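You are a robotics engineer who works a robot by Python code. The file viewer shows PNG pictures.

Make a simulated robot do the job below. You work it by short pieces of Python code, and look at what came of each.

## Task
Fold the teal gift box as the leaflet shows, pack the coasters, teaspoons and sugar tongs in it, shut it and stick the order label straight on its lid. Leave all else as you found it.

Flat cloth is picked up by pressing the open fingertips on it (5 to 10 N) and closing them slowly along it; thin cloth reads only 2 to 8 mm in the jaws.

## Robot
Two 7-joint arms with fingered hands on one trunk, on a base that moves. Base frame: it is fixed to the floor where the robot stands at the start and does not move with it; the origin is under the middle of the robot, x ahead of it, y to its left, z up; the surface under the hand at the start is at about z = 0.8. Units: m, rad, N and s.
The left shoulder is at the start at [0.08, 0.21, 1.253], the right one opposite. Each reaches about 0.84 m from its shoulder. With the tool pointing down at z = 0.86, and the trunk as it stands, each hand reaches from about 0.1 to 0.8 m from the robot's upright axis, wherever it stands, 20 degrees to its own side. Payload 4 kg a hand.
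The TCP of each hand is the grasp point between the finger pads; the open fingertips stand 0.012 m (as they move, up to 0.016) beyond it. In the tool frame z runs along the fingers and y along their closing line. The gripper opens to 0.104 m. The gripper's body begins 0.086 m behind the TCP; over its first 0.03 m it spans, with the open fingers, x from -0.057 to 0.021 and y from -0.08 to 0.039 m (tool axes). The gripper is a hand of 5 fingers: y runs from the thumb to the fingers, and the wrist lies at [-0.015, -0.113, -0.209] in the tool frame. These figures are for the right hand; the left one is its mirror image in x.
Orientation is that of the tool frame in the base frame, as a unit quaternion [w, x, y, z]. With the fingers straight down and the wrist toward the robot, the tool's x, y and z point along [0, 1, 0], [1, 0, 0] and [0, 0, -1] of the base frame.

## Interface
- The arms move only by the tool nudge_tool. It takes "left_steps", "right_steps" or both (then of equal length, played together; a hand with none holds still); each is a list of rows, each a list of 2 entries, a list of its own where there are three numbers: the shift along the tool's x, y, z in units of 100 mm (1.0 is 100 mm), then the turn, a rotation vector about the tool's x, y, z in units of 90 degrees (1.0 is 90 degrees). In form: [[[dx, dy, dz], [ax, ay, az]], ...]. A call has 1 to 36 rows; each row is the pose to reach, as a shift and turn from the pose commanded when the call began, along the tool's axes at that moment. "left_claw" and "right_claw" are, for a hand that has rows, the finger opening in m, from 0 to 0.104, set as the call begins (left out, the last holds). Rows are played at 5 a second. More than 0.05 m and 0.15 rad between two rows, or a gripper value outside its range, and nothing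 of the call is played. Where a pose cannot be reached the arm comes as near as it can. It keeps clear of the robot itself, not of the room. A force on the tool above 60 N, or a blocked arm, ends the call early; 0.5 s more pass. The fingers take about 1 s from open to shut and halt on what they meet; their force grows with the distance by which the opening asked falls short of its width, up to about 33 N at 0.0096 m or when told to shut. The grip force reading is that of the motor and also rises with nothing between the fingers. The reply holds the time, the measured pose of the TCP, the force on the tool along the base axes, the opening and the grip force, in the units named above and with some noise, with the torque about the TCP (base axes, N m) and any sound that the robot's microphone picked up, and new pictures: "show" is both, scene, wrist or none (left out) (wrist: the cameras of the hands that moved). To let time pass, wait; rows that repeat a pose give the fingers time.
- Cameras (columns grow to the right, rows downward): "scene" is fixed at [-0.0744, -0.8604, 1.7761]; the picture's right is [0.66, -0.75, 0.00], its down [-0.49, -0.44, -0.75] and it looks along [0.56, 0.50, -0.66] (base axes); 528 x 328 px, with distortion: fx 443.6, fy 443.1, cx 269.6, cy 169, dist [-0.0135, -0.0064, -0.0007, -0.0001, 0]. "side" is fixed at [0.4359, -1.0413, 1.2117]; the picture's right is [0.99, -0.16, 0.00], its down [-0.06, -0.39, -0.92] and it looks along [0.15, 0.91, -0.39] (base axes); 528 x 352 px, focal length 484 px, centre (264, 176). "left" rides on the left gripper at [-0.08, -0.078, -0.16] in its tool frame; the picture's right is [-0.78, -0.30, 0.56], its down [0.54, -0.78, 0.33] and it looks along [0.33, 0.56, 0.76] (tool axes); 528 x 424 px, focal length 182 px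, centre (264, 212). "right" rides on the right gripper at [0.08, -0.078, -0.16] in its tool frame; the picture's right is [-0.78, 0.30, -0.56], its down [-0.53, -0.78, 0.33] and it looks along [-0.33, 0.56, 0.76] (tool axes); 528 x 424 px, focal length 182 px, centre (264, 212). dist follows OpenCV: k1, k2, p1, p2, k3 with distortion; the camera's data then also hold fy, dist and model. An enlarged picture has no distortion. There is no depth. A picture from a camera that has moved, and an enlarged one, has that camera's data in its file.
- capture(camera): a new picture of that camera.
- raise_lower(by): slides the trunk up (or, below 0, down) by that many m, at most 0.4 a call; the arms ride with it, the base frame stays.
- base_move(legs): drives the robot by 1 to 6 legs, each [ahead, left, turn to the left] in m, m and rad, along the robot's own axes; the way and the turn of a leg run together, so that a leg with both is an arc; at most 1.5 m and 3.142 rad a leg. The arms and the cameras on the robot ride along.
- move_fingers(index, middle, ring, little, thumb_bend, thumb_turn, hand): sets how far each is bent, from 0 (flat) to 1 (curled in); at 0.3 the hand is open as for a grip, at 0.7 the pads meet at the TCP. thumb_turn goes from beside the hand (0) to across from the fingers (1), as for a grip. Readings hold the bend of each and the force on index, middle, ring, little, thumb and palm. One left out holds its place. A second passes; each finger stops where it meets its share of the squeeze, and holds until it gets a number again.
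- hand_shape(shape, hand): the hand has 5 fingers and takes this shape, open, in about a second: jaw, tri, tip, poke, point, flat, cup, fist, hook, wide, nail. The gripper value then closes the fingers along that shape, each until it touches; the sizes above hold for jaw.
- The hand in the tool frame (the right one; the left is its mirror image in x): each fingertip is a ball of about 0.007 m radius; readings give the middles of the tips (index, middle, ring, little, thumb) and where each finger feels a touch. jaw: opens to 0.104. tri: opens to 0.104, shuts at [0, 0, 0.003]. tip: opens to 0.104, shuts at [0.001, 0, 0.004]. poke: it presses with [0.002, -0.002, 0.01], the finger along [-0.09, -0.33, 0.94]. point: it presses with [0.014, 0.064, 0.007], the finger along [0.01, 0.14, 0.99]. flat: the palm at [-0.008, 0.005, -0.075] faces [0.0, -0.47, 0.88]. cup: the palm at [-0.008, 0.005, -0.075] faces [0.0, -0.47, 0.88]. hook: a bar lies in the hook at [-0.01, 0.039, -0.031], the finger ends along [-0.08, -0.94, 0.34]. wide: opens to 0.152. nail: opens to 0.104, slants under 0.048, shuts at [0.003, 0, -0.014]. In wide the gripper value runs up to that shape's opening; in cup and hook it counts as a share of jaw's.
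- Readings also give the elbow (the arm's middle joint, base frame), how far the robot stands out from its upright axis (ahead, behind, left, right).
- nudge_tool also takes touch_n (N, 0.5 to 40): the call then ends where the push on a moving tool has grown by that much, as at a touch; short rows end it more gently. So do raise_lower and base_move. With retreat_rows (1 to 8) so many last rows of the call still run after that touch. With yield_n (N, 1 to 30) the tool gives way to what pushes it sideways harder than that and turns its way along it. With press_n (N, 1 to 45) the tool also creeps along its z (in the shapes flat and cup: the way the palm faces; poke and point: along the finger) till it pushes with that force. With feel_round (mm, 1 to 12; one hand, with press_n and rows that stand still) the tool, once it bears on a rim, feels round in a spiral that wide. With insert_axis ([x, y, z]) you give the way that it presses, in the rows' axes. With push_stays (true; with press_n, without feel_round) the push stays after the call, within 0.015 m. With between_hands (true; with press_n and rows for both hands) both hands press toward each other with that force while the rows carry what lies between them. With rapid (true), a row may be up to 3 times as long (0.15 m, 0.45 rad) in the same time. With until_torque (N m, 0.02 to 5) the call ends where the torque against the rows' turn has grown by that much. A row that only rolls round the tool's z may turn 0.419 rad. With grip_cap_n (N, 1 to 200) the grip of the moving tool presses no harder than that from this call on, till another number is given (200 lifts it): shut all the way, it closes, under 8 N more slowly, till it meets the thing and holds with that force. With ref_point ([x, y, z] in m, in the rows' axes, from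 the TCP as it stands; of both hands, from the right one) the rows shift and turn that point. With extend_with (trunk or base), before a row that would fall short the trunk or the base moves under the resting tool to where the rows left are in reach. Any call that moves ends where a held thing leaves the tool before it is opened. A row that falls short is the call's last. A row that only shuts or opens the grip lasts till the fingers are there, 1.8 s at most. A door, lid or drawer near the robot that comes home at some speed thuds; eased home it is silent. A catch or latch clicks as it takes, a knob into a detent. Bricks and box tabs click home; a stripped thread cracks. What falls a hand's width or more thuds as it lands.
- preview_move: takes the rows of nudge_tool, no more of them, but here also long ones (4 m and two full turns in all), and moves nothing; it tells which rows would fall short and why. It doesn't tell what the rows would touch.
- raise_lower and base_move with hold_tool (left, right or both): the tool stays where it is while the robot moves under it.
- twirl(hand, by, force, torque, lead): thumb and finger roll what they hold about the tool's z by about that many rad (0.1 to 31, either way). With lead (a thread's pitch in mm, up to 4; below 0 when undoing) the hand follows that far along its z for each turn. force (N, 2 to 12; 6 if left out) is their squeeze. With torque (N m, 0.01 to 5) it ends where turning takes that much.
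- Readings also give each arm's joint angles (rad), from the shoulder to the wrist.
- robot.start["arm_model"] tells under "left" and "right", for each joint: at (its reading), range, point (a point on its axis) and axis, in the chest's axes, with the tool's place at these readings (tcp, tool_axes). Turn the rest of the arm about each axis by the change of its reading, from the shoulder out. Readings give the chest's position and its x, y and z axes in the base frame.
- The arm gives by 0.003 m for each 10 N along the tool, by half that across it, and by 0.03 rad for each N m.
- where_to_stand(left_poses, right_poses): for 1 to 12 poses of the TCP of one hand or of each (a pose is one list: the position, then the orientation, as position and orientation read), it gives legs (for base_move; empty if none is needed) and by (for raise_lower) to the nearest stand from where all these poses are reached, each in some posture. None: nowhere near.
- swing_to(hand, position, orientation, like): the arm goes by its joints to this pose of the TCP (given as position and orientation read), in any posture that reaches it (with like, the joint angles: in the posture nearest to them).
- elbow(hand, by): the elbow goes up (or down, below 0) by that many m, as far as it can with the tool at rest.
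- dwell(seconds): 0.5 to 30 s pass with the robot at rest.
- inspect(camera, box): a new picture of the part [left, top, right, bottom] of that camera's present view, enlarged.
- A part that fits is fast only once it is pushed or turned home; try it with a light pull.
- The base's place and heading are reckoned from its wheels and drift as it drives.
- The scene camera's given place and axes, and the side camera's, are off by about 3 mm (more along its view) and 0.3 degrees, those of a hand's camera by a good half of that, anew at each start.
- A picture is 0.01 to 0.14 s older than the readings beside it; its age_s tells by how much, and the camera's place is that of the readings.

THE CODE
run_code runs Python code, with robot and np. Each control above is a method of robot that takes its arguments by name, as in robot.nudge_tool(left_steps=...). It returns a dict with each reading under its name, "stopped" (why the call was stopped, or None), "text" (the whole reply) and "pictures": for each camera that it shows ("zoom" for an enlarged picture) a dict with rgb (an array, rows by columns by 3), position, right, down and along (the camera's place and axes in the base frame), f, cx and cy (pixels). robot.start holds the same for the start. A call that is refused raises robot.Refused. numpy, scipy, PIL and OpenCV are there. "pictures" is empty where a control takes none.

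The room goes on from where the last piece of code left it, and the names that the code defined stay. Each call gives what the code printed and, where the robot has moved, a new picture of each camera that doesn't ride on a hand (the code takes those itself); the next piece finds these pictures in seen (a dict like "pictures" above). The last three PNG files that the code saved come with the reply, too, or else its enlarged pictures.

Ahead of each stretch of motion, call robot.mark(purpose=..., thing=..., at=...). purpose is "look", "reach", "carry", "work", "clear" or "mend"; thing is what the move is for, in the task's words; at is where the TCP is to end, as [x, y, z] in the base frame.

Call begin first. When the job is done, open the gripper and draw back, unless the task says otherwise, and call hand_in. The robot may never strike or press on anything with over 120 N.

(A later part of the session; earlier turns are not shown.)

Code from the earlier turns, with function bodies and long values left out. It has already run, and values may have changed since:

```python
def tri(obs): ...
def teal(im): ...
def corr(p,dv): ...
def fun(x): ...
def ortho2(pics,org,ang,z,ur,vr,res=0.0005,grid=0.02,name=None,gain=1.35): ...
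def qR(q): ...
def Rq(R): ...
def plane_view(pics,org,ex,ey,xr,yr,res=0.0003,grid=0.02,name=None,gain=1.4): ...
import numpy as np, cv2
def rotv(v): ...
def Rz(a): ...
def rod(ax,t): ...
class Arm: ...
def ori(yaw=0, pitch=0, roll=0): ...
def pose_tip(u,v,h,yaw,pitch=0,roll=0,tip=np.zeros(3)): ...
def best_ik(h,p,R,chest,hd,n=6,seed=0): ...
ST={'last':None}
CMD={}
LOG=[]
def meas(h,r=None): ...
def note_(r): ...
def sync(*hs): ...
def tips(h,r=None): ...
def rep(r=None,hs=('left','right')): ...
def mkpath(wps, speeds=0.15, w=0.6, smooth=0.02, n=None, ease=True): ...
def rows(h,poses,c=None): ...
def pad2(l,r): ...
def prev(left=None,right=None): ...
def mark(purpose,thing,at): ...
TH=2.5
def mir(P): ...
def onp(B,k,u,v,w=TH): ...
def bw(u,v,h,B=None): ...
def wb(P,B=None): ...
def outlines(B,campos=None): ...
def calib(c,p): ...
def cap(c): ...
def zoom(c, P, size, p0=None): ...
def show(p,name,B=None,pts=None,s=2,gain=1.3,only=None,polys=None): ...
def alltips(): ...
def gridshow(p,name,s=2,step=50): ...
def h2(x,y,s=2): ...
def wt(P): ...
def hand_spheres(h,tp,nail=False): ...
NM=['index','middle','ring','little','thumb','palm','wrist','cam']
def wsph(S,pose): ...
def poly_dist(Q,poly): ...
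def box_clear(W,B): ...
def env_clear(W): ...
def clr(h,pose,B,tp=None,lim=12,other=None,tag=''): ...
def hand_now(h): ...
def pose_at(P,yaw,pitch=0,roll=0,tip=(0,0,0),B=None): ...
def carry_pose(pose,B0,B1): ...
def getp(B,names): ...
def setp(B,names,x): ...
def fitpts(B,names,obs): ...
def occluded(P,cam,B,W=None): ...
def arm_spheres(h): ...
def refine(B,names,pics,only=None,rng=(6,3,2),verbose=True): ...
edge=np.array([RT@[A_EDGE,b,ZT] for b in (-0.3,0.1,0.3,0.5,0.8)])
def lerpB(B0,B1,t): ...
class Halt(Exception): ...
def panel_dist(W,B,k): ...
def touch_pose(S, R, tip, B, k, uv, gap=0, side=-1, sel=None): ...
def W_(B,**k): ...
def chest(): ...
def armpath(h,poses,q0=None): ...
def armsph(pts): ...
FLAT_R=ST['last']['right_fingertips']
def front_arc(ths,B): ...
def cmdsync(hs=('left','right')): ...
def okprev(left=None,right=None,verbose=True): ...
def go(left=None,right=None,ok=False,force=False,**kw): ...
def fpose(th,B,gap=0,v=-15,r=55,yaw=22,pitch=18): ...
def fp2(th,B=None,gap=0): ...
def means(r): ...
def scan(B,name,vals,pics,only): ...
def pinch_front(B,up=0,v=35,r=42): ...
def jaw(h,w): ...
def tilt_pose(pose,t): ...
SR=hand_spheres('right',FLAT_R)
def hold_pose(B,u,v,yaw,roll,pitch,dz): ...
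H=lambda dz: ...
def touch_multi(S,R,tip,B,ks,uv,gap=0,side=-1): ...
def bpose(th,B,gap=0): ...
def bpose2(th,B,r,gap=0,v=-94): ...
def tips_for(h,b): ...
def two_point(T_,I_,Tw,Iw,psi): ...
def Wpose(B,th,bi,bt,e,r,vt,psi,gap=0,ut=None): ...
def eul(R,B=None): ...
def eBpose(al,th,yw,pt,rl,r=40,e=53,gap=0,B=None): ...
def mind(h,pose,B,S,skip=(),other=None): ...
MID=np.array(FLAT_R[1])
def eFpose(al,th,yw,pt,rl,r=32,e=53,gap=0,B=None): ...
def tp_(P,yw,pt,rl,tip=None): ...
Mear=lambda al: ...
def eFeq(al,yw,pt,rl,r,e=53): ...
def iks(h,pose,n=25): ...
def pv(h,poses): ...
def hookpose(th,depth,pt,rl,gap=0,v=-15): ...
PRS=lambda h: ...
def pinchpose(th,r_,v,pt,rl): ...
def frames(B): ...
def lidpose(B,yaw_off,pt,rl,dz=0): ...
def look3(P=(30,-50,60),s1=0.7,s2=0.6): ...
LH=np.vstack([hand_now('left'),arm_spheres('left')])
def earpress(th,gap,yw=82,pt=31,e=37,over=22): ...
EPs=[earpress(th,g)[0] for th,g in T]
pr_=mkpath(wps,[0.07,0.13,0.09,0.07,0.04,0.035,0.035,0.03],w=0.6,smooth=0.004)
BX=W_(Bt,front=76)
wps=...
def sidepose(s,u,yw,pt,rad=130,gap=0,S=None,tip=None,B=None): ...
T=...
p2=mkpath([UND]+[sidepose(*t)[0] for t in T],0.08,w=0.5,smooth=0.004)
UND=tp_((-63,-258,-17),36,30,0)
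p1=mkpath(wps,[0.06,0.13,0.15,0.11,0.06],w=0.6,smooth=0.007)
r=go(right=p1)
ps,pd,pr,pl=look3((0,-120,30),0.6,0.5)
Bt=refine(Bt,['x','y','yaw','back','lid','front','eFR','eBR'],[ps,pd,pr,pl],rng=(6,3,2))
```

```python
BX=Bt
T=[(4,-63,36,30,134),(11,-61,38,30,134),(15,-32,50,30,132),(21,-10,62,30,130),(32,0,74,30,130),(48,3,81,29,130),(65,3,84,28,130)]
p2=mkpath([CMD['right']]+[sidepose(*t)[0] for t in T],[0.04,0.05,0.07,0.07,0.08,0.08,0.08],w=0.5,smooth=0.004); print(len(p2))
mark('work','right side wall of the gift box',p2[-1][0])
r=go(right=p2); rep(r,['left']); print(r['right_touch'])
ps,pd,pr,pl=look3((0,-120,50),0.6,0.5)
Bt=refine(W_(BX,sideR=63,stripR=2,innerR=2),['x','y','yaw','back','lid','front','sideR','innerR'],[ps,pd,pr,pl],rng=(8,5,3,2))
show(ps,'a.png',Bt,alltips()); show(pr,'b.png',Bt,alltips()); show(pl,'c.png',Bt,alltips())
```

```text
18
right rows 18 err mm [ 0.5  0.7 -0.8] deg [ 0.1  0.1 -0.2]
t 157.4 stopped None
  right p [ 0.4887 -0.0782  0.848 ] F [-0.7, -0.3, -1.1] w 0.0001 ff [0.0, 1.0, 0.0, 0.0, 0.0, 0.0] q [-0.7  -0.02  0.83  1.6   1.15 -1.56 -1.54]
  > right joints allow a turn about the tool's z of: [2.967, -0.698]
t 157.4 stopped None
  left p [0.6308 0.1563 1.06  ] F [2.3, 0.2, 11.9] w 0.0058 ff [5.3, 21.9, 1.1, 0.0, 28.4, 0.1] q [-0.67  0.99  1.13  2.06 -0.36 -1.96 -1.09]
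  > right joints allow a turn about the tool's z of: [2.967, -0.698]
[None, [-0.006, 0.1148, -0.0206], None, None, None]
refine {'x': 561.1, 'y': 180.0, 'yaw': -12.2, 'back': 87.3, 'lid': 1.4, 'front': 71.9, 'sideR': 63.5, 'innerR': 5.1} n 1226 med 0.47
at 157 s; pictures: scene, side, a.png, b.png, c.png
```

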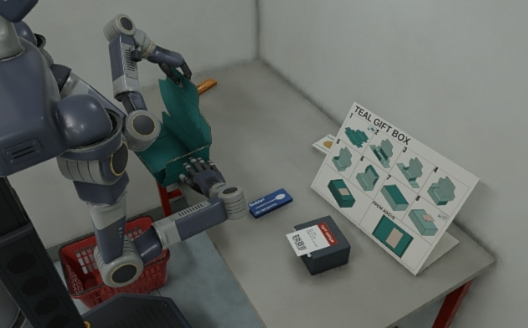

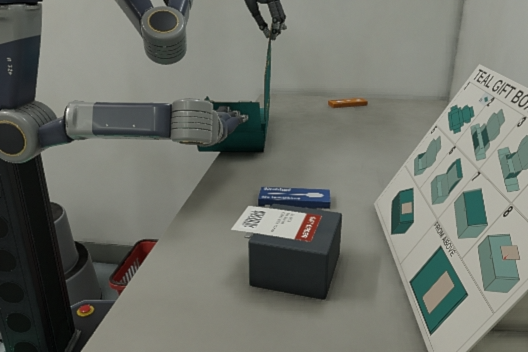

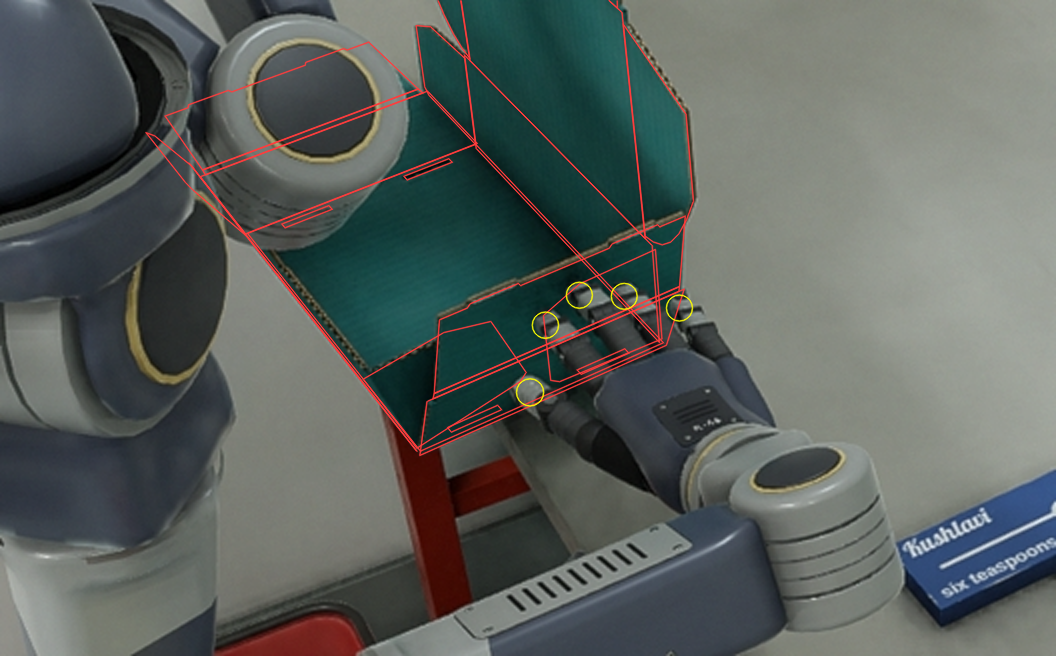

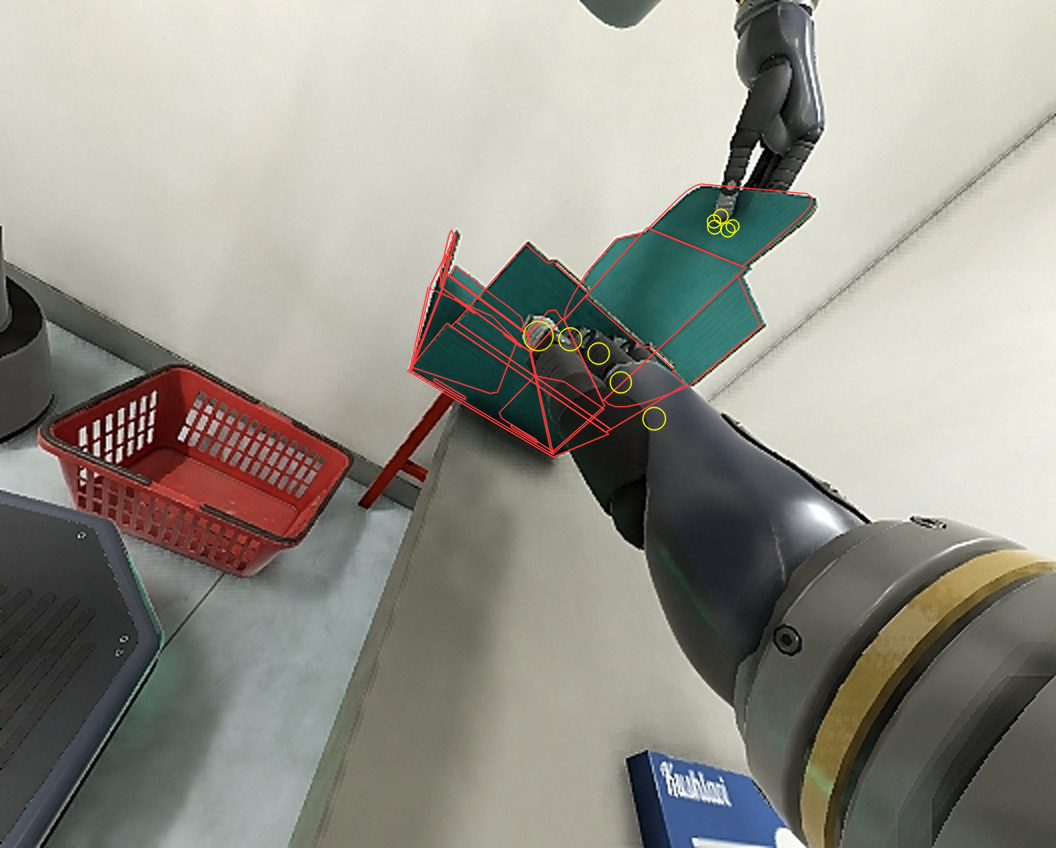

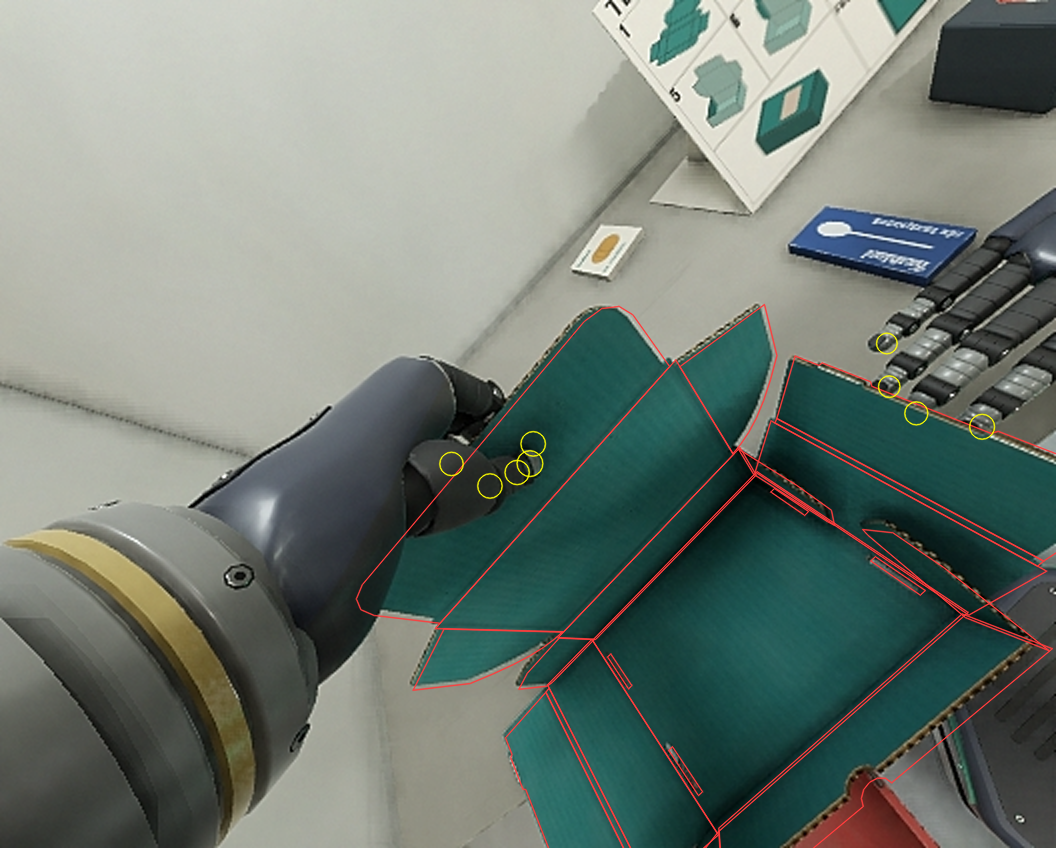

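```python
BX=Bt
mark('work','right side wall of the gift box',CMD['right'][0])
r=note_(robot.move_fingers(thumb_bend=0.68,thumb_turn=1.0,hand='right')); rep(r,['right']); print(r['right_bend'],np.round(np.array(r['right_fingertips'])*1000,1)); print(np.round(wb(tips('right'))))
```

```text
t 158.7 stopped None
  right p [ 0.4886 -0.0786  0.8477] F [0.4, -0.7, 0.3] w 0.101 ff [0.0, 0.9, 0.0, 0.0, 0.0, 0.0] q [-0.7  -0.02  0.83  1.6   1.15 -1.56 -1.54]
[0.0, 0.0, 0.0, 0.0, 0.73, 0.26] [[ 12.7  96.4 -25.5]
 [-11.4 108.  -25.3]
 [-33.4  97.9 -23.7]
 [-54.9  76.5 -35.8]
 [ 77.6   1.6 -31.8]]
[[ -21. -194.  116.]
 [   4. -187.  121.]
 [  25. -197.  115.]
 [  44. -224.  116.]
 [ -95. -273.   77.]]
at 159 s; pictures: scene, side
```

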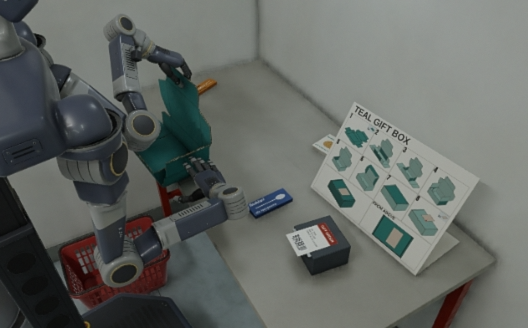

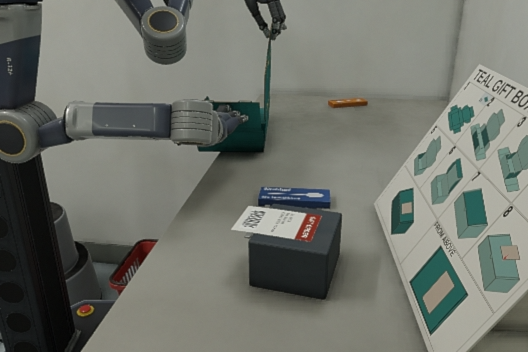

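```python
c=robot.capture(camera='right'); print([k for k in c if k!='pictures'][:12])
r=note_(robot.dwell(seconds=1.0)); rep(r,['right']); print(r['right_bend'],np.round(np.array(r['right_fingertips'])*1000,1)); print(np.round(wb(tips('right'))))
```

```text
['stopped', 'text', 'taken']
t 159.7 stopped None
  right p [ 0.4886 -0.0786  0.8478] F [0.1, -0.8, -1.2] w 0.1023 ff [0.0, 0.8, 0.1, 0.0, 0.0, 0.1] q [-0.7  -0.02  0.83  1.6   1.15 -1.56 -1.54]
[0.0, 0.0, 0.0, 0.0, 0.79, 0.29] [[ 12.7  96.4 -25.5]
 [-11.4 108.  -25.3]
 [-33.4  97.9 -23.7]
 [-54.9  76.5 -35.8]
 [ 65.8  -7.2 -17.5]]
[[ -21. -194.  116.]
 [   4. -187.  122.]
 [  25. -197.  115.]
 [  44. -224.  116.]
 [ -83. -276.   60.]]
at 160 s; pictures: scene, side
```

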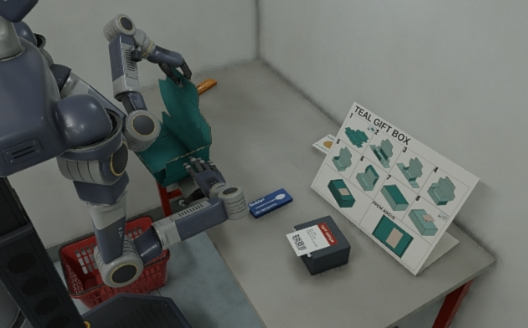

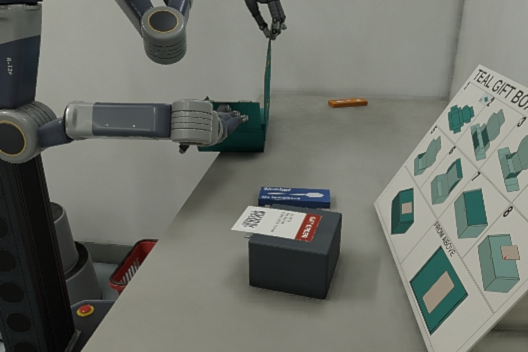

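```python
for i in range(4):
    r=note_(robot.dwell(seconds=1.0)); print(r['time'],r['right_bend'],np.round(np.array(r['right_fingertips'][4])*1000,1),r['right_finger forces'])
    if np.linalg.norm(np.array(r['right_fingertips'][4])-np.array(LOG[-2]['right_fingertips'][4]))<0.002 or r['right_fingertips'][4][0]<0.004: break
```

```text
160.7 [0.0, 0.0, 0.0, 0.0, 0.79, 0.3] [ 64.9  -8.6 -15.4] [0.0, 0.8, 0.0, 0.1, 0.0, 0.1]
161.7 [0.0, 0.0, 0.0, 0.0, 0.8, 0.3] [ 64.9  -8.6 -15.4] [0.0, 0.8, 0.0, 0.1, 0.0, 0.0]
at 162 s; pictures: scene, side
```

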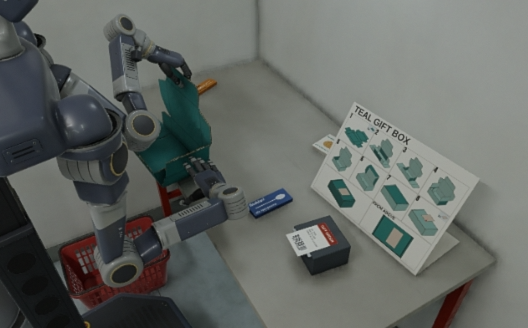

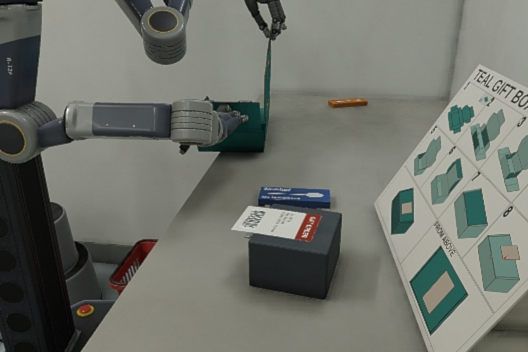

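```python
r=note_(robot.move_fingers(thumb_bend=0.68,thumb_turn=1.0,hand='right')); print(r['text'][-200:]); print(r['time'],r['right_shape'],r['right_bend'],np.round(np.array(r['right_fingertips'][4])*1000,1),r['right_finger forces'])
print([ (l['time'],l.get('left_shape'),l.get('left_bend'),l.get('right_shape'),l.get('right_bend'),np.round(np.array(l['right_fingertips'][4])*1000).tolist()) for i,l in enumerate(LOG) if 'right_bend' in l and (i==0 or l.get('right_shape')!=LOG[i-1].get('right_shape') or l.get('left_shape')!=LOG[i-1].get('left_shape'))])
```

```text
ing: [0.1354, 0.0348, -0.171]
stands out: [0.528, 0.27, 0.324, 0.302]
chest position: [0.1358, 0.0324, 1.2532]
chest axes: [[0.9847, -0.1742, -0.0013], [0.1742, 0.9847, 0.0007], [0.0012, -0.001, 1.0]]
163.0 fingers [0.0, 0.0, 0.0, 0.0, 0.79, 0.3] [ 65.7  -8.1 -17. ] [0.1, 0.8, 0.1, 0.0, 0.0, 0.1]
[(0.0, 'jaw', [0.3, 0.3, 0.3, 0.3, 0.3, 0.97], 'jaw', [0.3, 0.3, 0.3, 0.3, 0.3, 0.97], [-0.0, -59.0, 2.0]), (2.9, 'jaw', [0.3, 0.3, 0.3, 0.3, 0.3, 0.97], 'flat', [0.01, 0.04, 0.06, 0.01, 0.73, 0.2], [46.0, 52.0, -45.0]), (10.4, 'fingers', [0.41, 0.42, 0.41, 0.33, 0.41, 0.98], 'flat', [0.01, 0.0, 0.0, 0.0, 0.7, 0.0], [40.0, 57.0, -48.0]), (13.5, 'jaw', [0.31, 0.3, 0.3, 0.3, 0.33, 0.97], 'flat', [0.01, 0.0, 0.0, 0.0, 0.7, 0.0], [40.0, 57.0, -48.0]), (26.4, 'wide', [0.16, 0.17, 0.16, 0.05, 0.0, 1.0], 'flat', [0.01, 0.0, 0.0, 0.0, 0.7, 0.0], [40.0, 57.0, -48.0]), (27.7, 'fingers', [0.02, 0.09, 0.04, 0.0, 0.0, 1.0], 'flat', [0.01, 0.0, 0.0, 0.0, 0.7, 0.0], [40.0, 57.0, -48.0]), (41.7, 'wide', [0.14, 0.16, 0.12, 0.0, 0.0, 1.0], 'flat', [0.01, 0.0, 0.0, 0.0, 0.7, 0.0], [40.0, 57.0, -48.0]), (158.7, 'wide', [0.54, 0.59, 0.63, 0.46, 0.7, 1.0], 'fingers', [0.0, 0.0, 0.0, 0.0, 0.73, 0.26], [78.0, 2.0, -32.0])]
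at 163 s; pictures: scene, side
```

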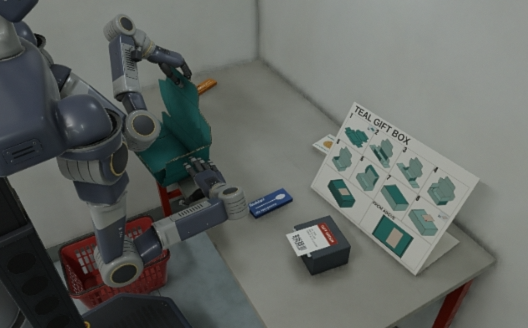

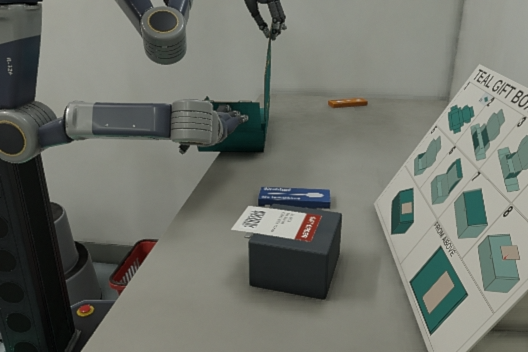

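```python
P=tips('right')[4]
show(zoom('side',meas('right')[0]+[0,0,0.03],0.3),'a.png',None,tips('right')); show(zoom('scene',meas('right')[0]+[0,0,0.03],0.3),'b.png',None,tips('right')); show(cap('right'),'c.png',None,tips('right'))
print(ST['last']['text'])
```

```text
time: 163.0
left_position: [0.6308, 0.1564, 1.0598]
left_orientation: [0.037, 0.871, 0.489, 0.026]
left_ft_force: [1.6, 0.7, 9.8]
left_mean force: [1.28, -0.03, 10.13]
left_moment: [-0.15, -0.26, -0.16]
left_grip_width: 0.0058
left_grip_force: 33.0
left_shape: wide
left_bend: [0.54, 0.59, 0.62, 0.46, 0.7, 1.0]
left_finger forces: [4.8, 21.9, 0.5, 0.0, 27.3, 0.0]
left_fingertips: [[-0.0056, 0.0286, 0.004], [0.011, 0.0195, 0.0057], [0.0275, 0.0183, -0.0001], [0.0422, 0.039, -0.0113], [-0.0018, 0.0144, -0.0034]]
left_touch: [[-0.0081, 0.023, 0.0025], [0.0086, 0.017, 0.0052], [0.0252, 0.0137, -0.0015], -, [-0.001, 0.0185, -0.0019]]
left_joint angles: [-0.674, 0.984, 1.127, 2.059, -0.36, -1.958, -1.091]
left_elbow: [0.3986, 0.0314, 1.0767]
right_position: [0.4887, -0.0786, 0.8478]
right_orientation: [0.038, 0.155, 0.957, 0.241]
right_ft_force: [-0.1, -1.0, -0.1]
right_mean force: [-0.24, -0.55, -0.63]
right_moment: [-0.01, 0.01, -0.05]
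right_grip_width: 0.1026
right_grip_force: 0.5
right_shape: fingers
right_bend: [0.0, 0.0, 0.0, 0.0, 0.79, 0.3]
right_finger forces: [0.1, 0.8, 0.1, 0.0, 0.0, 0.1]
right_fingertips: [[0.0127, 0.0964, -0.0255], [-0.0114, 0.108, -0.0253], [-0.0334, 0.0979, -0.0237], [-0.0549, 0.0765, -0.0358], [0.0657, -0.0081, -0.017]]
right_touch: [-, [-0.0069, 0.1164, -0.0239], -, -, -]
right_joint angles: [-0.702, -0.016, 0.826, 1.604, 1.148, -1.56, -1.541]
right_elbow: [0.1534, -0.1839, 0.9559]
trunk travel left (down, up): [-0.628, 0.212]
robot x, y, heading: [0.1354, 0.0348, -0.171]
stands out: [0.528, 0.27, 0.324, 0.302]
chest position: [0.1358, 0.0324, 1.2532]
chest axes: [[0.9847, -0.1742, -0.0013], [0.1742, 0.9847, 0.0007], [0.0012, -0.001, 1.0]]
at 163 s; pictures: a.png, b.png, c.png
```

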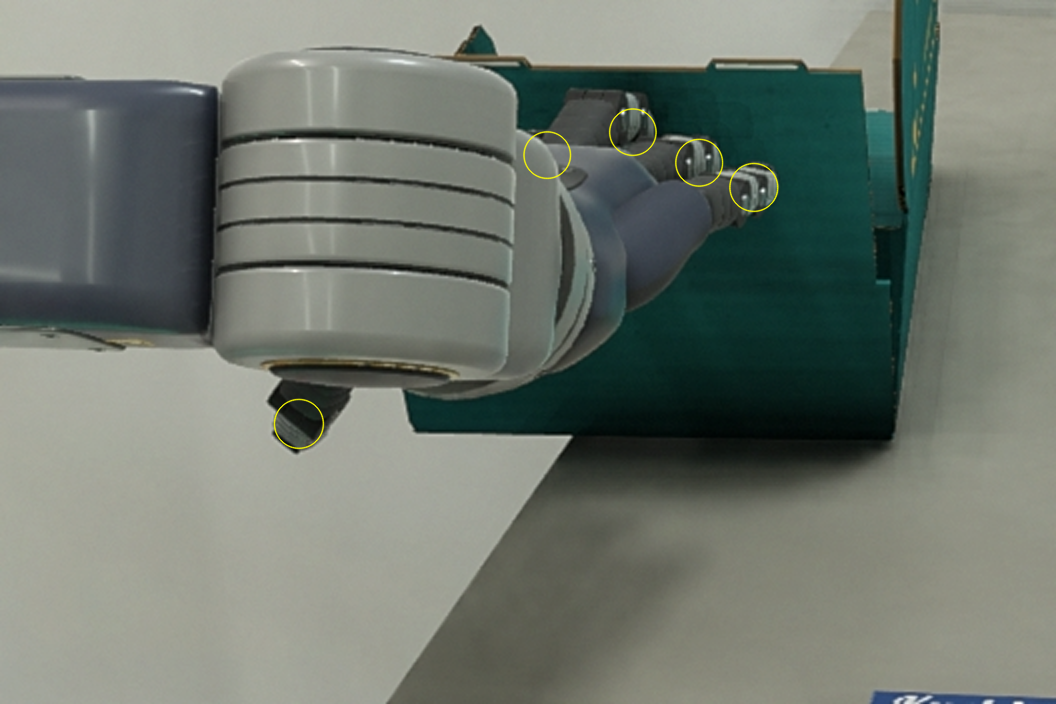

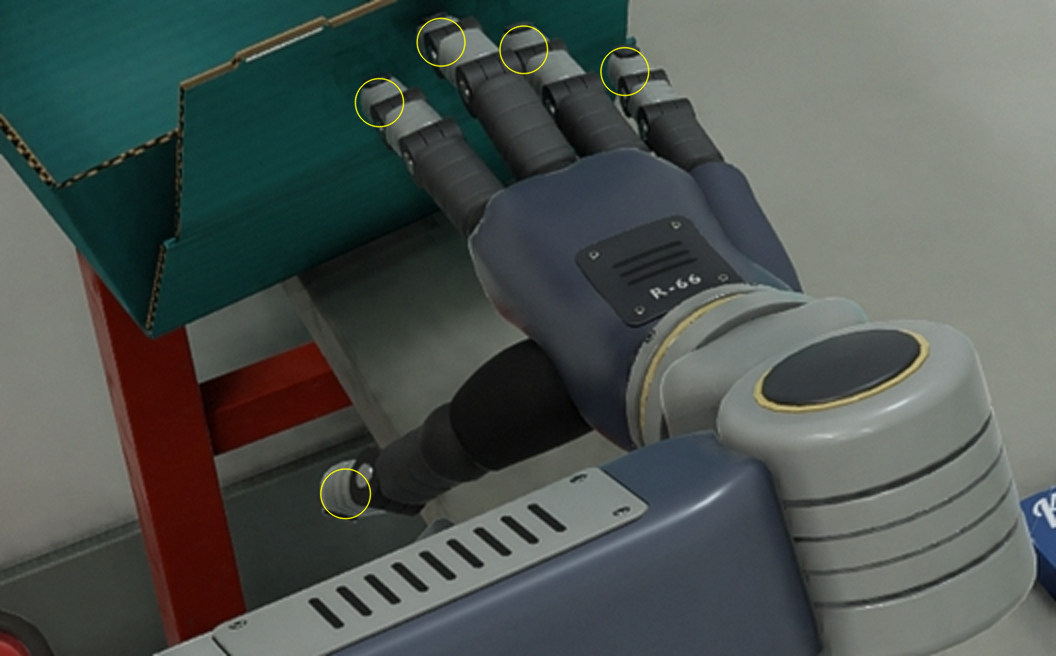

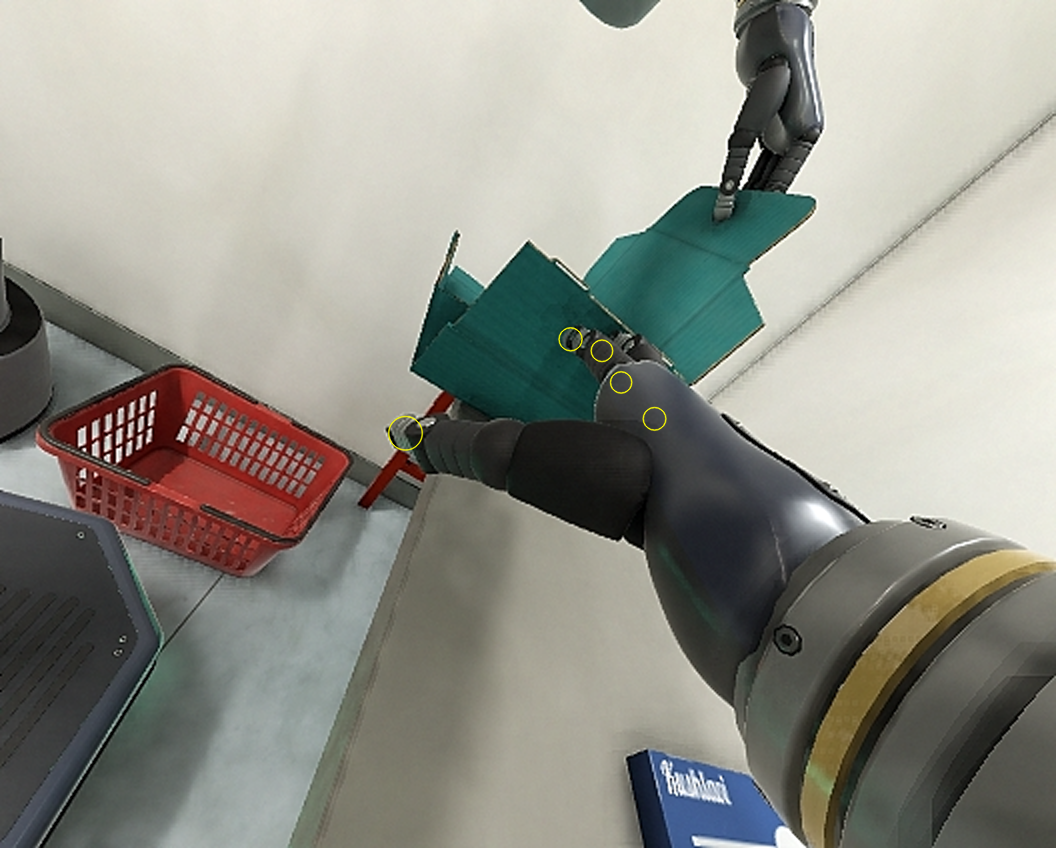

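```python
r=note_(robot.move_fingers(thumb_bend=0.4,thumb_turn=1.0,hand='right')); print(r['time'],r['right_shape'],r['right_bend'],np.round(np.array(r['right_fingertips'][4])*1000,1),r['right_finger forces'])
r=note_(robot.dwell(seconds=0.5)); print(r['time'],r['right_shape'],r['right_bend'],np.round(np.array(r['right_fingertips'][4])*1000,1),r['right_finger forces'])
```

```text
164.3 fingers [0.0, 0.0, 0.0, 0.0, 0.34, 0.36] [ 70.1 -42.3 -18.3] [0.0, 0.9, 0.0, 0.0, 0.0, 0.0]
164.8 fingers [0.0, 0.0, 0.0, 0.0, 0.18, 0.62] [ 65.3 -45.5 -14.3] [0.0, 0.7, 0.1, 0.1, 0.0, 0.1]
at 165 s; pictures: scene, side
```

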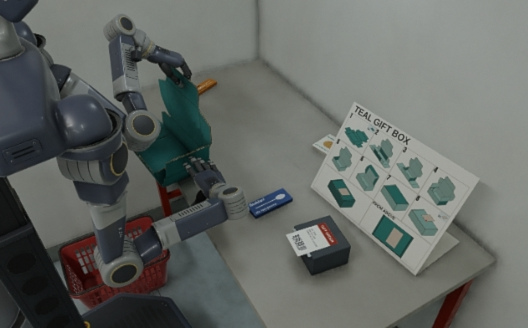

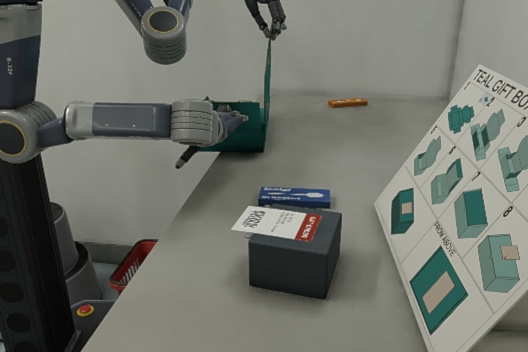

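```python
r=note_(robot.hand_shape(shape='wide',hand='right')); print(r['time'],r['right_shape'],r['right_bend'],np.round(np.array(r['right_fingertips'])*1000,1).tolist(),r['right_finger forces'])
r=note_(robot.dwell(seconds=0.5)); print(r['time'],r['right_shape'],r['right_bend'],np.round(np.array(r['right_fingertips'])*1000,1).tolist(),r['right_finger forces']); print(np.round(wb(tips('right'))))
```

```text
165.7 wide [0.14, 0.16, 0.1, 0.0, 0.0, 1.0] [[6.6, 82.5, -15.3], [-11.4, 83.0, -13.8], [-27.9, 86.4, -17.2], [-46.7, 77.9, -37.7], [3.4, -83.4, -14.7]] [0.0, 0.4, 0.0, 0.0, 0.0, 0.1]
166.2 wide [0.14, 0.17, 0.12, 0.0, 0.0, 1.0] [[6.6, 82.5, -15.3], [-11.0, 82.0, -13.2], [-27.1, 84.3, -17.1], [-46.1, 78.5, -37.9], [0.1, -82.9, -15.3]] [0.0, 0.4, 0.1, 0.0, 0.1, 0.1]
[[ -16. -202.  101.]
 [   2. -204.   99.]
 [  18. -205.  103.]
 [  35. -222.  119.]
 [ -25. -348.   23.]]
at 166 s; pictures: scene, side
```

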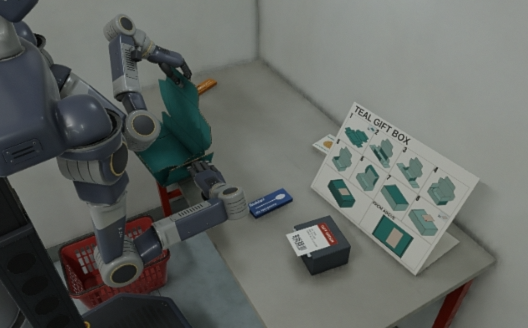

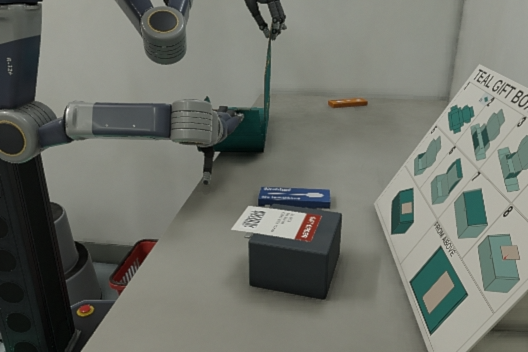

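```python
r=note_(robot.move_fingers(thumb_bend=0.68,hand='right')); print(r['time'],r['right_shape'],r['right_bend'],np.round(np.array(r['right_fingertips'])*1000,1).tolist(),r['right_finger forces'])
DK=np.array(r['right_fingertips']); DK[4]=[0,-0.0106,0.003]; SD=hand_spheres('right',DK); DT=DK[1]
def Broll(s,phi,B=None,sd='R'): return W_(B or BX,**{'side'+sd:s,'strip'+sd:phi/2,'inner'+sd:phi/2})
def rollpose(s,phi,u,yw,pt,rho,gap=0):
    return touch_pose(SD,ori(BX['yaw']+yw,pt,0),DT,Broll(s,phi),'innerR',(u,-202.5-rho),gap)
T=[(68,6,2,85,28,50),(80,8,2,87,28,52),(90,10,2,88,28,53),(90,30,2,88,29,55),(90,50,2,88,30,57),(90,68,2,88,30,58),(90,82,2,88,30,58),(90,95,2,88,26,58)]
for t in T:
    pose,f,L=rollpose(*t); print(t[:2],f,L,'tip',np.round(wb(pose[0]+pose[1]@DT)),'thumb',np.round(wb(pose[0]+pose[1]@DK[4])),end=''); clr('right',pose,Broll(*t[:2]),DK,lim=15,other=LH)
print([ (round(e,4),np.round(q,2).tolist()) for q,e,_ in armpath('right',[rollpose(*t)[0] for t in T])][::2])
print(pv('right',[rollpose(*t)[0] for t in T]))
```

```text
167.5 fingers [0.14, 0.17, 0.12, 0.0, 0.82, 1.0] [[6.6, 82.5, -15.3], [-11.7, 82.2, -13.5], [-27.1, 84.3, -17.1], [-46.1, 78.5, -37.9], [-10.4, -17.3, 4.4]] [0.0, 0.7, 0.0, 0.0, 0.0, 0.1]
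(68, 6) index [ -16. -254.] tip [   2. -176.  120.] thumb [ -16. -249.   62.] innerR:index 0
(80, 8) index [ -16. -256.] tip [   2. -147.  131.] thumb [ -14. -220.   73.] innerR:index 0
(90, 10) middle [   2. -255.] tip [   2. -121.  134.] thumb [ -12. -195.   76.] innerR:middle 0
(90, 30) middle [   2. -258.] tip [   2. -101.  132.] thumb [ -12. -174.   73.] innerR:middle 0
(90, 50) middle [   2. -259.] tip [  2. -82. 123.] thumb [ -12. -154.   63.] innerR:middle 0
(90, 68) middle [   2. -260.] tip [  2. -69. 109.] thumb [ -12. -141.   48.] innerR:middle 0 eFR:thumb 6 sideR:thumb 9
(90, 82) middle [   2. -260.] tip [  2. -63.  96.] thumb [ -12. -134.   35.] eFR:thumb -1 innerR:middle 0 sideR:thumb 3 eBR:thumb 15
(90, 95) middle [   2. -260.] tip [  2. -60.  82.] thumb [ -12. -136.   26.] innerR:middle 0 eFR:thumb 1 sideR:thumb 5
[(np.float64(0.0), [-0.74, 0.02, 0.79, 1.65, 1.11, -1.54, -1.45]), (np.float64(0.0), [-0.8, 0.11, 0.72, 1.63, 1.04, -1.5, -1.38]), (np.float64(0.0), [-0.87, 0.13, 0.68, 1.54, 1.06, -1.36, -1.4]), (np.float64(0.0), [-0.9, 0.14, 0.66, 1.43, 1.07, -1.27, -1.47])]
['every row is in reach']
at 167 s; pictures: scene, side
```

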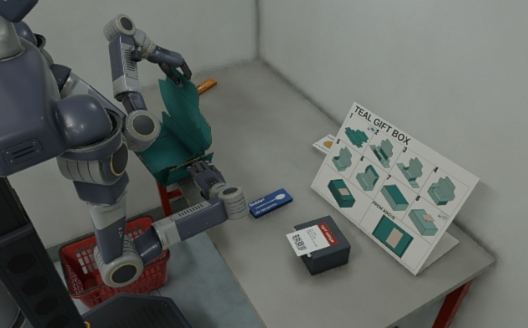

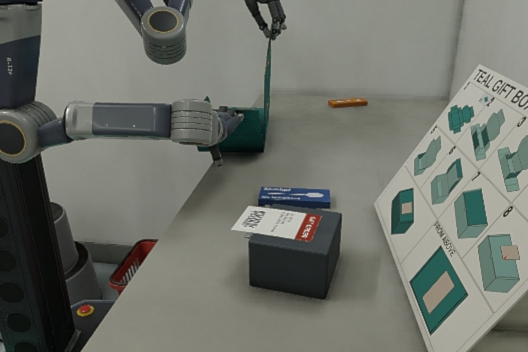

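```python
p3=mkpath([CMD['right']]+[rollpose(*t)[0] for t in T[:5]],[0.07,0.07,0.06,0.04,0.045],w=0.5,smooth=0.003)
mark('work','right inner side wall of the gift box',p3[-1][0])
r=go(right=p3); rep(r,['left']); print(r['right_touch'],np.round(np.array(r['right_fingertips'])*1000,1).tolist(),r['left_moment'])
ps,pd,pr,pl=look3((0,-110,60),0.45,0.45)
Bt=refine(Broll(90,48),['x','y','yaw','back','lid','front','sideR','stripR','innerR'],[ps,pd,pr],rng=(8,5,3,2))
zl=zoom('left',bw(0,-110,50),0.3)
show(ps,'a.png',Bt,alltips()); show(pr,'b.png',Bt,alltips()); show(zl,'c.png',None,alltips(),gain=1.8)
```

```text
right rows 13 err mm [-0.2 -0.6  0.8] deg [ 0.3  0.  -0.1]
t 170.5 stopped None
  right p [0.5183 0.0391 0.8708] F [-0.8, -1.6, 0.8] w 0.0922 ff [0.0, 2.9, 0.0, 0.0, 0.0, 0.0] q [-0.85  0.12  0.65  1.54  1.07 -1.35 -1.4 ]
  > right joints allow a turn about the tool's z of: [1.396, -2.793]
t 170.5 stopped None
  left p [0.631  0.1551 1.061 ] F [1.2, 0.3, 10.4] w 0.0058 ff [5.3, 22.3, 0.9, 0.0, 28.7, 0.1] q [-0.67  0.98  1.13  2.06 -0.36 -1.96 -1.09]
  > right joints allow a turn about the tool's z of: [1.396, -2.793]
[None, [-0.0067, 0.085, -0.0067], None, None, None] [[6.1, 81.7, -14.3], [-10.4, 81.2, -13.0], [-27.1, 84.3, -17.1], [-46.1, 78.5, -37.9], [-11.1, -22.2, 4.8]] [-0.19, -0.27, -0.14]
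refine {'x': 560.5, 'y': 178.8, 'yaw': -12.3, 'back': 86.5, 'lid': 2.6, 'front': 73.4, 'sideR': 89.8, 'stripR': 4.5, 'innerR': 45.8} n 966 med 0.41
at 171 s; pictures: scene, side, a.png, b.png, c.png
```

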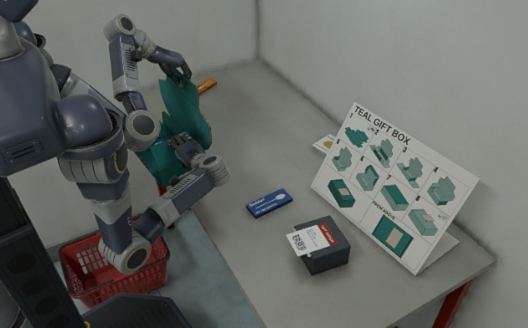

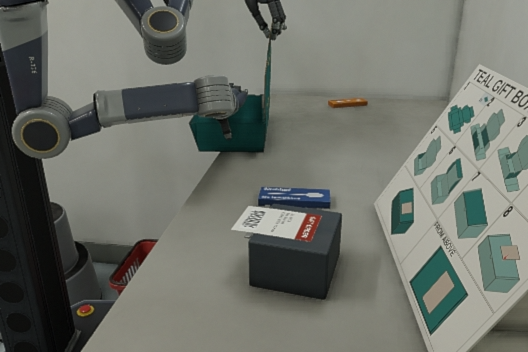

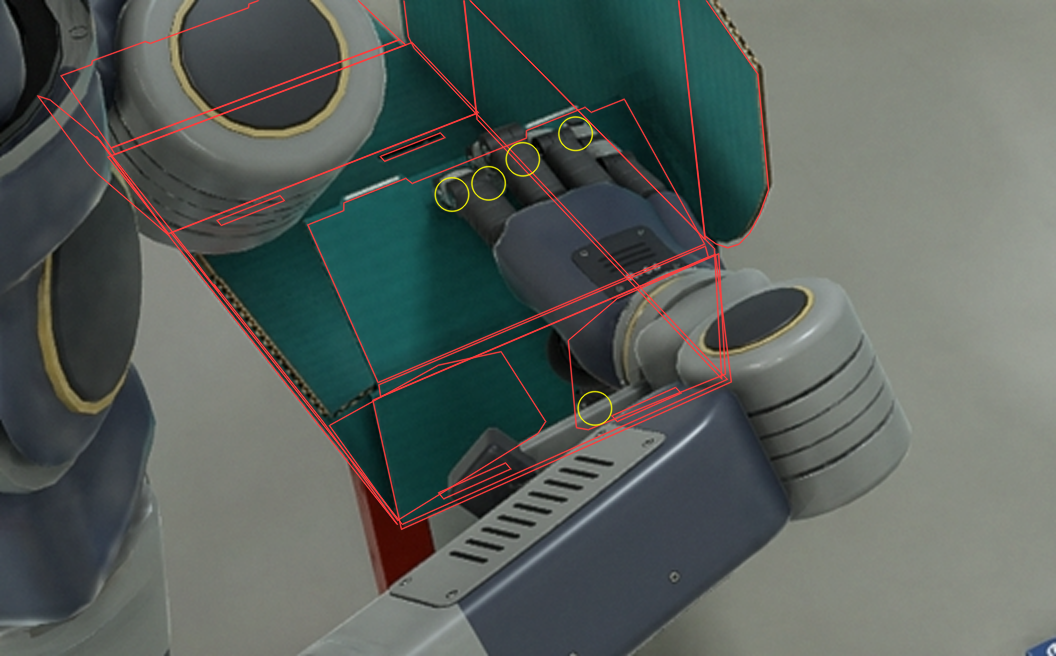

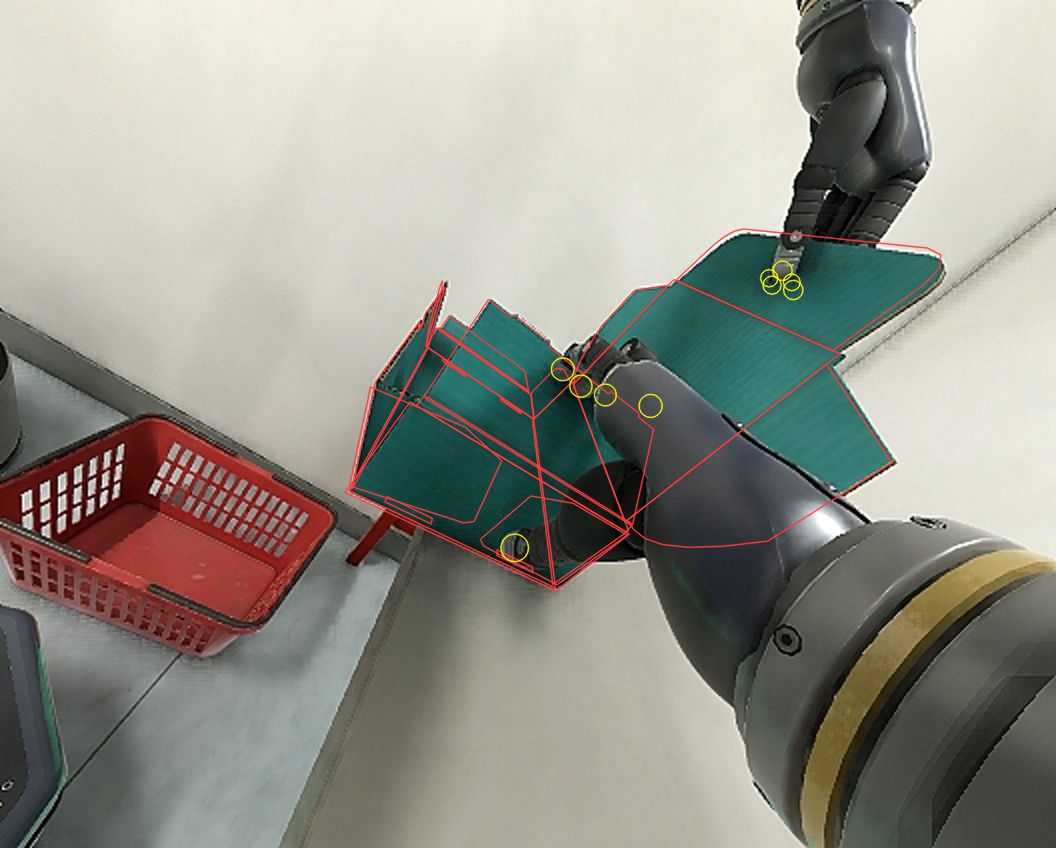

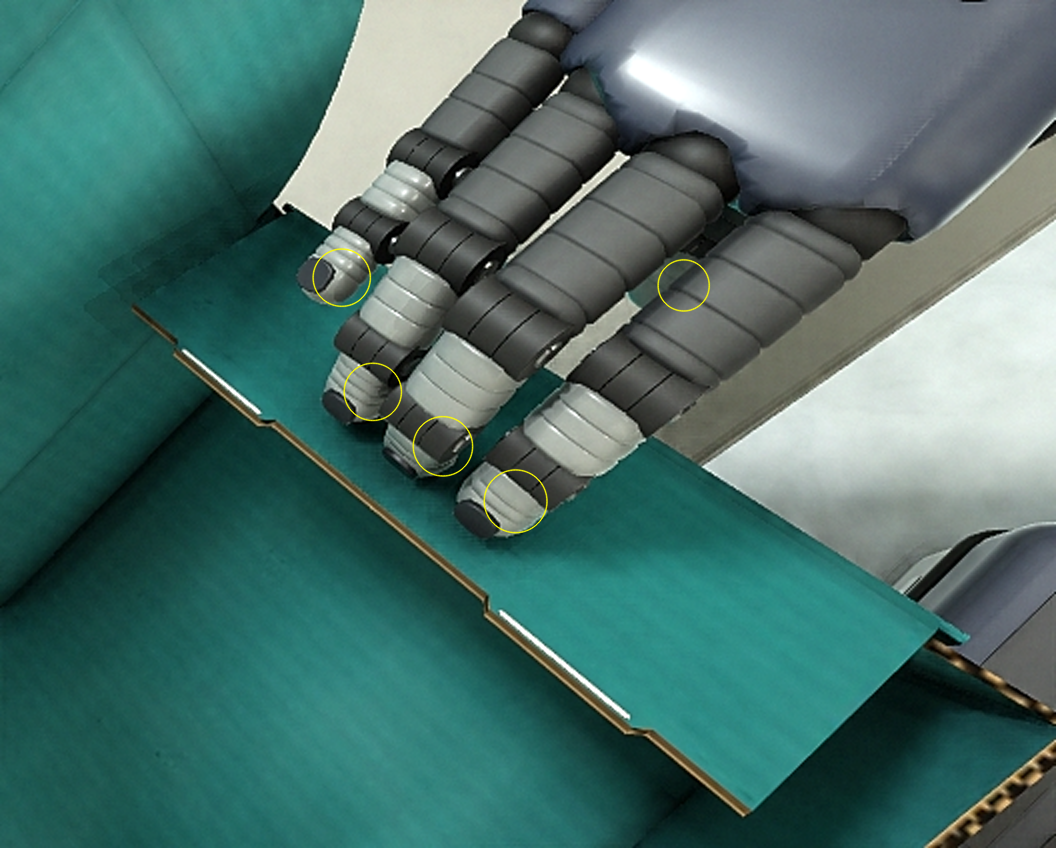

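```python
BX=Bt
r=note_(robot.move_fingers(index=0.3,middle=0.3,ring=0.3,little=0.3,hand='right')); print(r['stopped'],r['right_bend'],np.round(np.array(r['right_fingertips'])*1000,1).tolist(),r['right_finger forces'])
r=note_(robot.dwell(seconds=0.5)); print(r['right_bend'],np.round(np.array(r['right_fingertips'])*1000,1).tolist(),r['right_finger forces'],r['right_ft_force'],r['left_ft_force']); print(np.round(wb(tips('right'))))
ps,pd,pr,pl=look3((0,-110,60),0.45,0.45)
Bt=refine(BX,['x','y','yaw','front','sideR','stripR','innerR'],[ps,pd,pr],rng=(8,5,3,2))
zr=zoom('right',bw(-78,-120,75),0.12); show(zr,'b.png',None,gain=1.5); show(ps,'a.png',Bt,alltips())
```

```text
None [0.27, 0.22, 0.32, 0.3, 0.36, 1.0] [[7.0, 63.3, 1.9], [-11.1, 74.1, -2.8], [-27.0, 56.8, 2.2], [-43.2, 56.5, -19.8], [-10.4, -18.8, 5.2]] [0.2, 0.0, 4.0, 0.0, 0.1, 0.0]
[0.29, 0.22, 0.26, 0.3, 0.69, 1.0] [[7.9, 60.1, 1.9], [-11.1, 74.1, -2.8], [-28.8, 66.6, -2.3], [-43.2, 56.5, -19.8], [-8.1, -8.9, 2.5]] [3.6, 0.0, 0.0, 0.0, 0.0, 0.1] [1.1, -1.7, 3.4] [0.5, -0.4, 10.2]
[[ -17.  -91.  100.]
 [   2.  -82.  112.]
 [  19.  -89.  107.]
 [  33. -107.  117.]
 [  -3. -151.   65.]]
refine {'x': 560.3, 'y': 178.3, 'yaw': -12.2, 'front': 72.7, 'sideR': 92.6, 'stripR': -16.5, 'innerR': 76.7} n 1013 med 0.44
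at 173 s; pictures: scene, side, b.png, a.png
```

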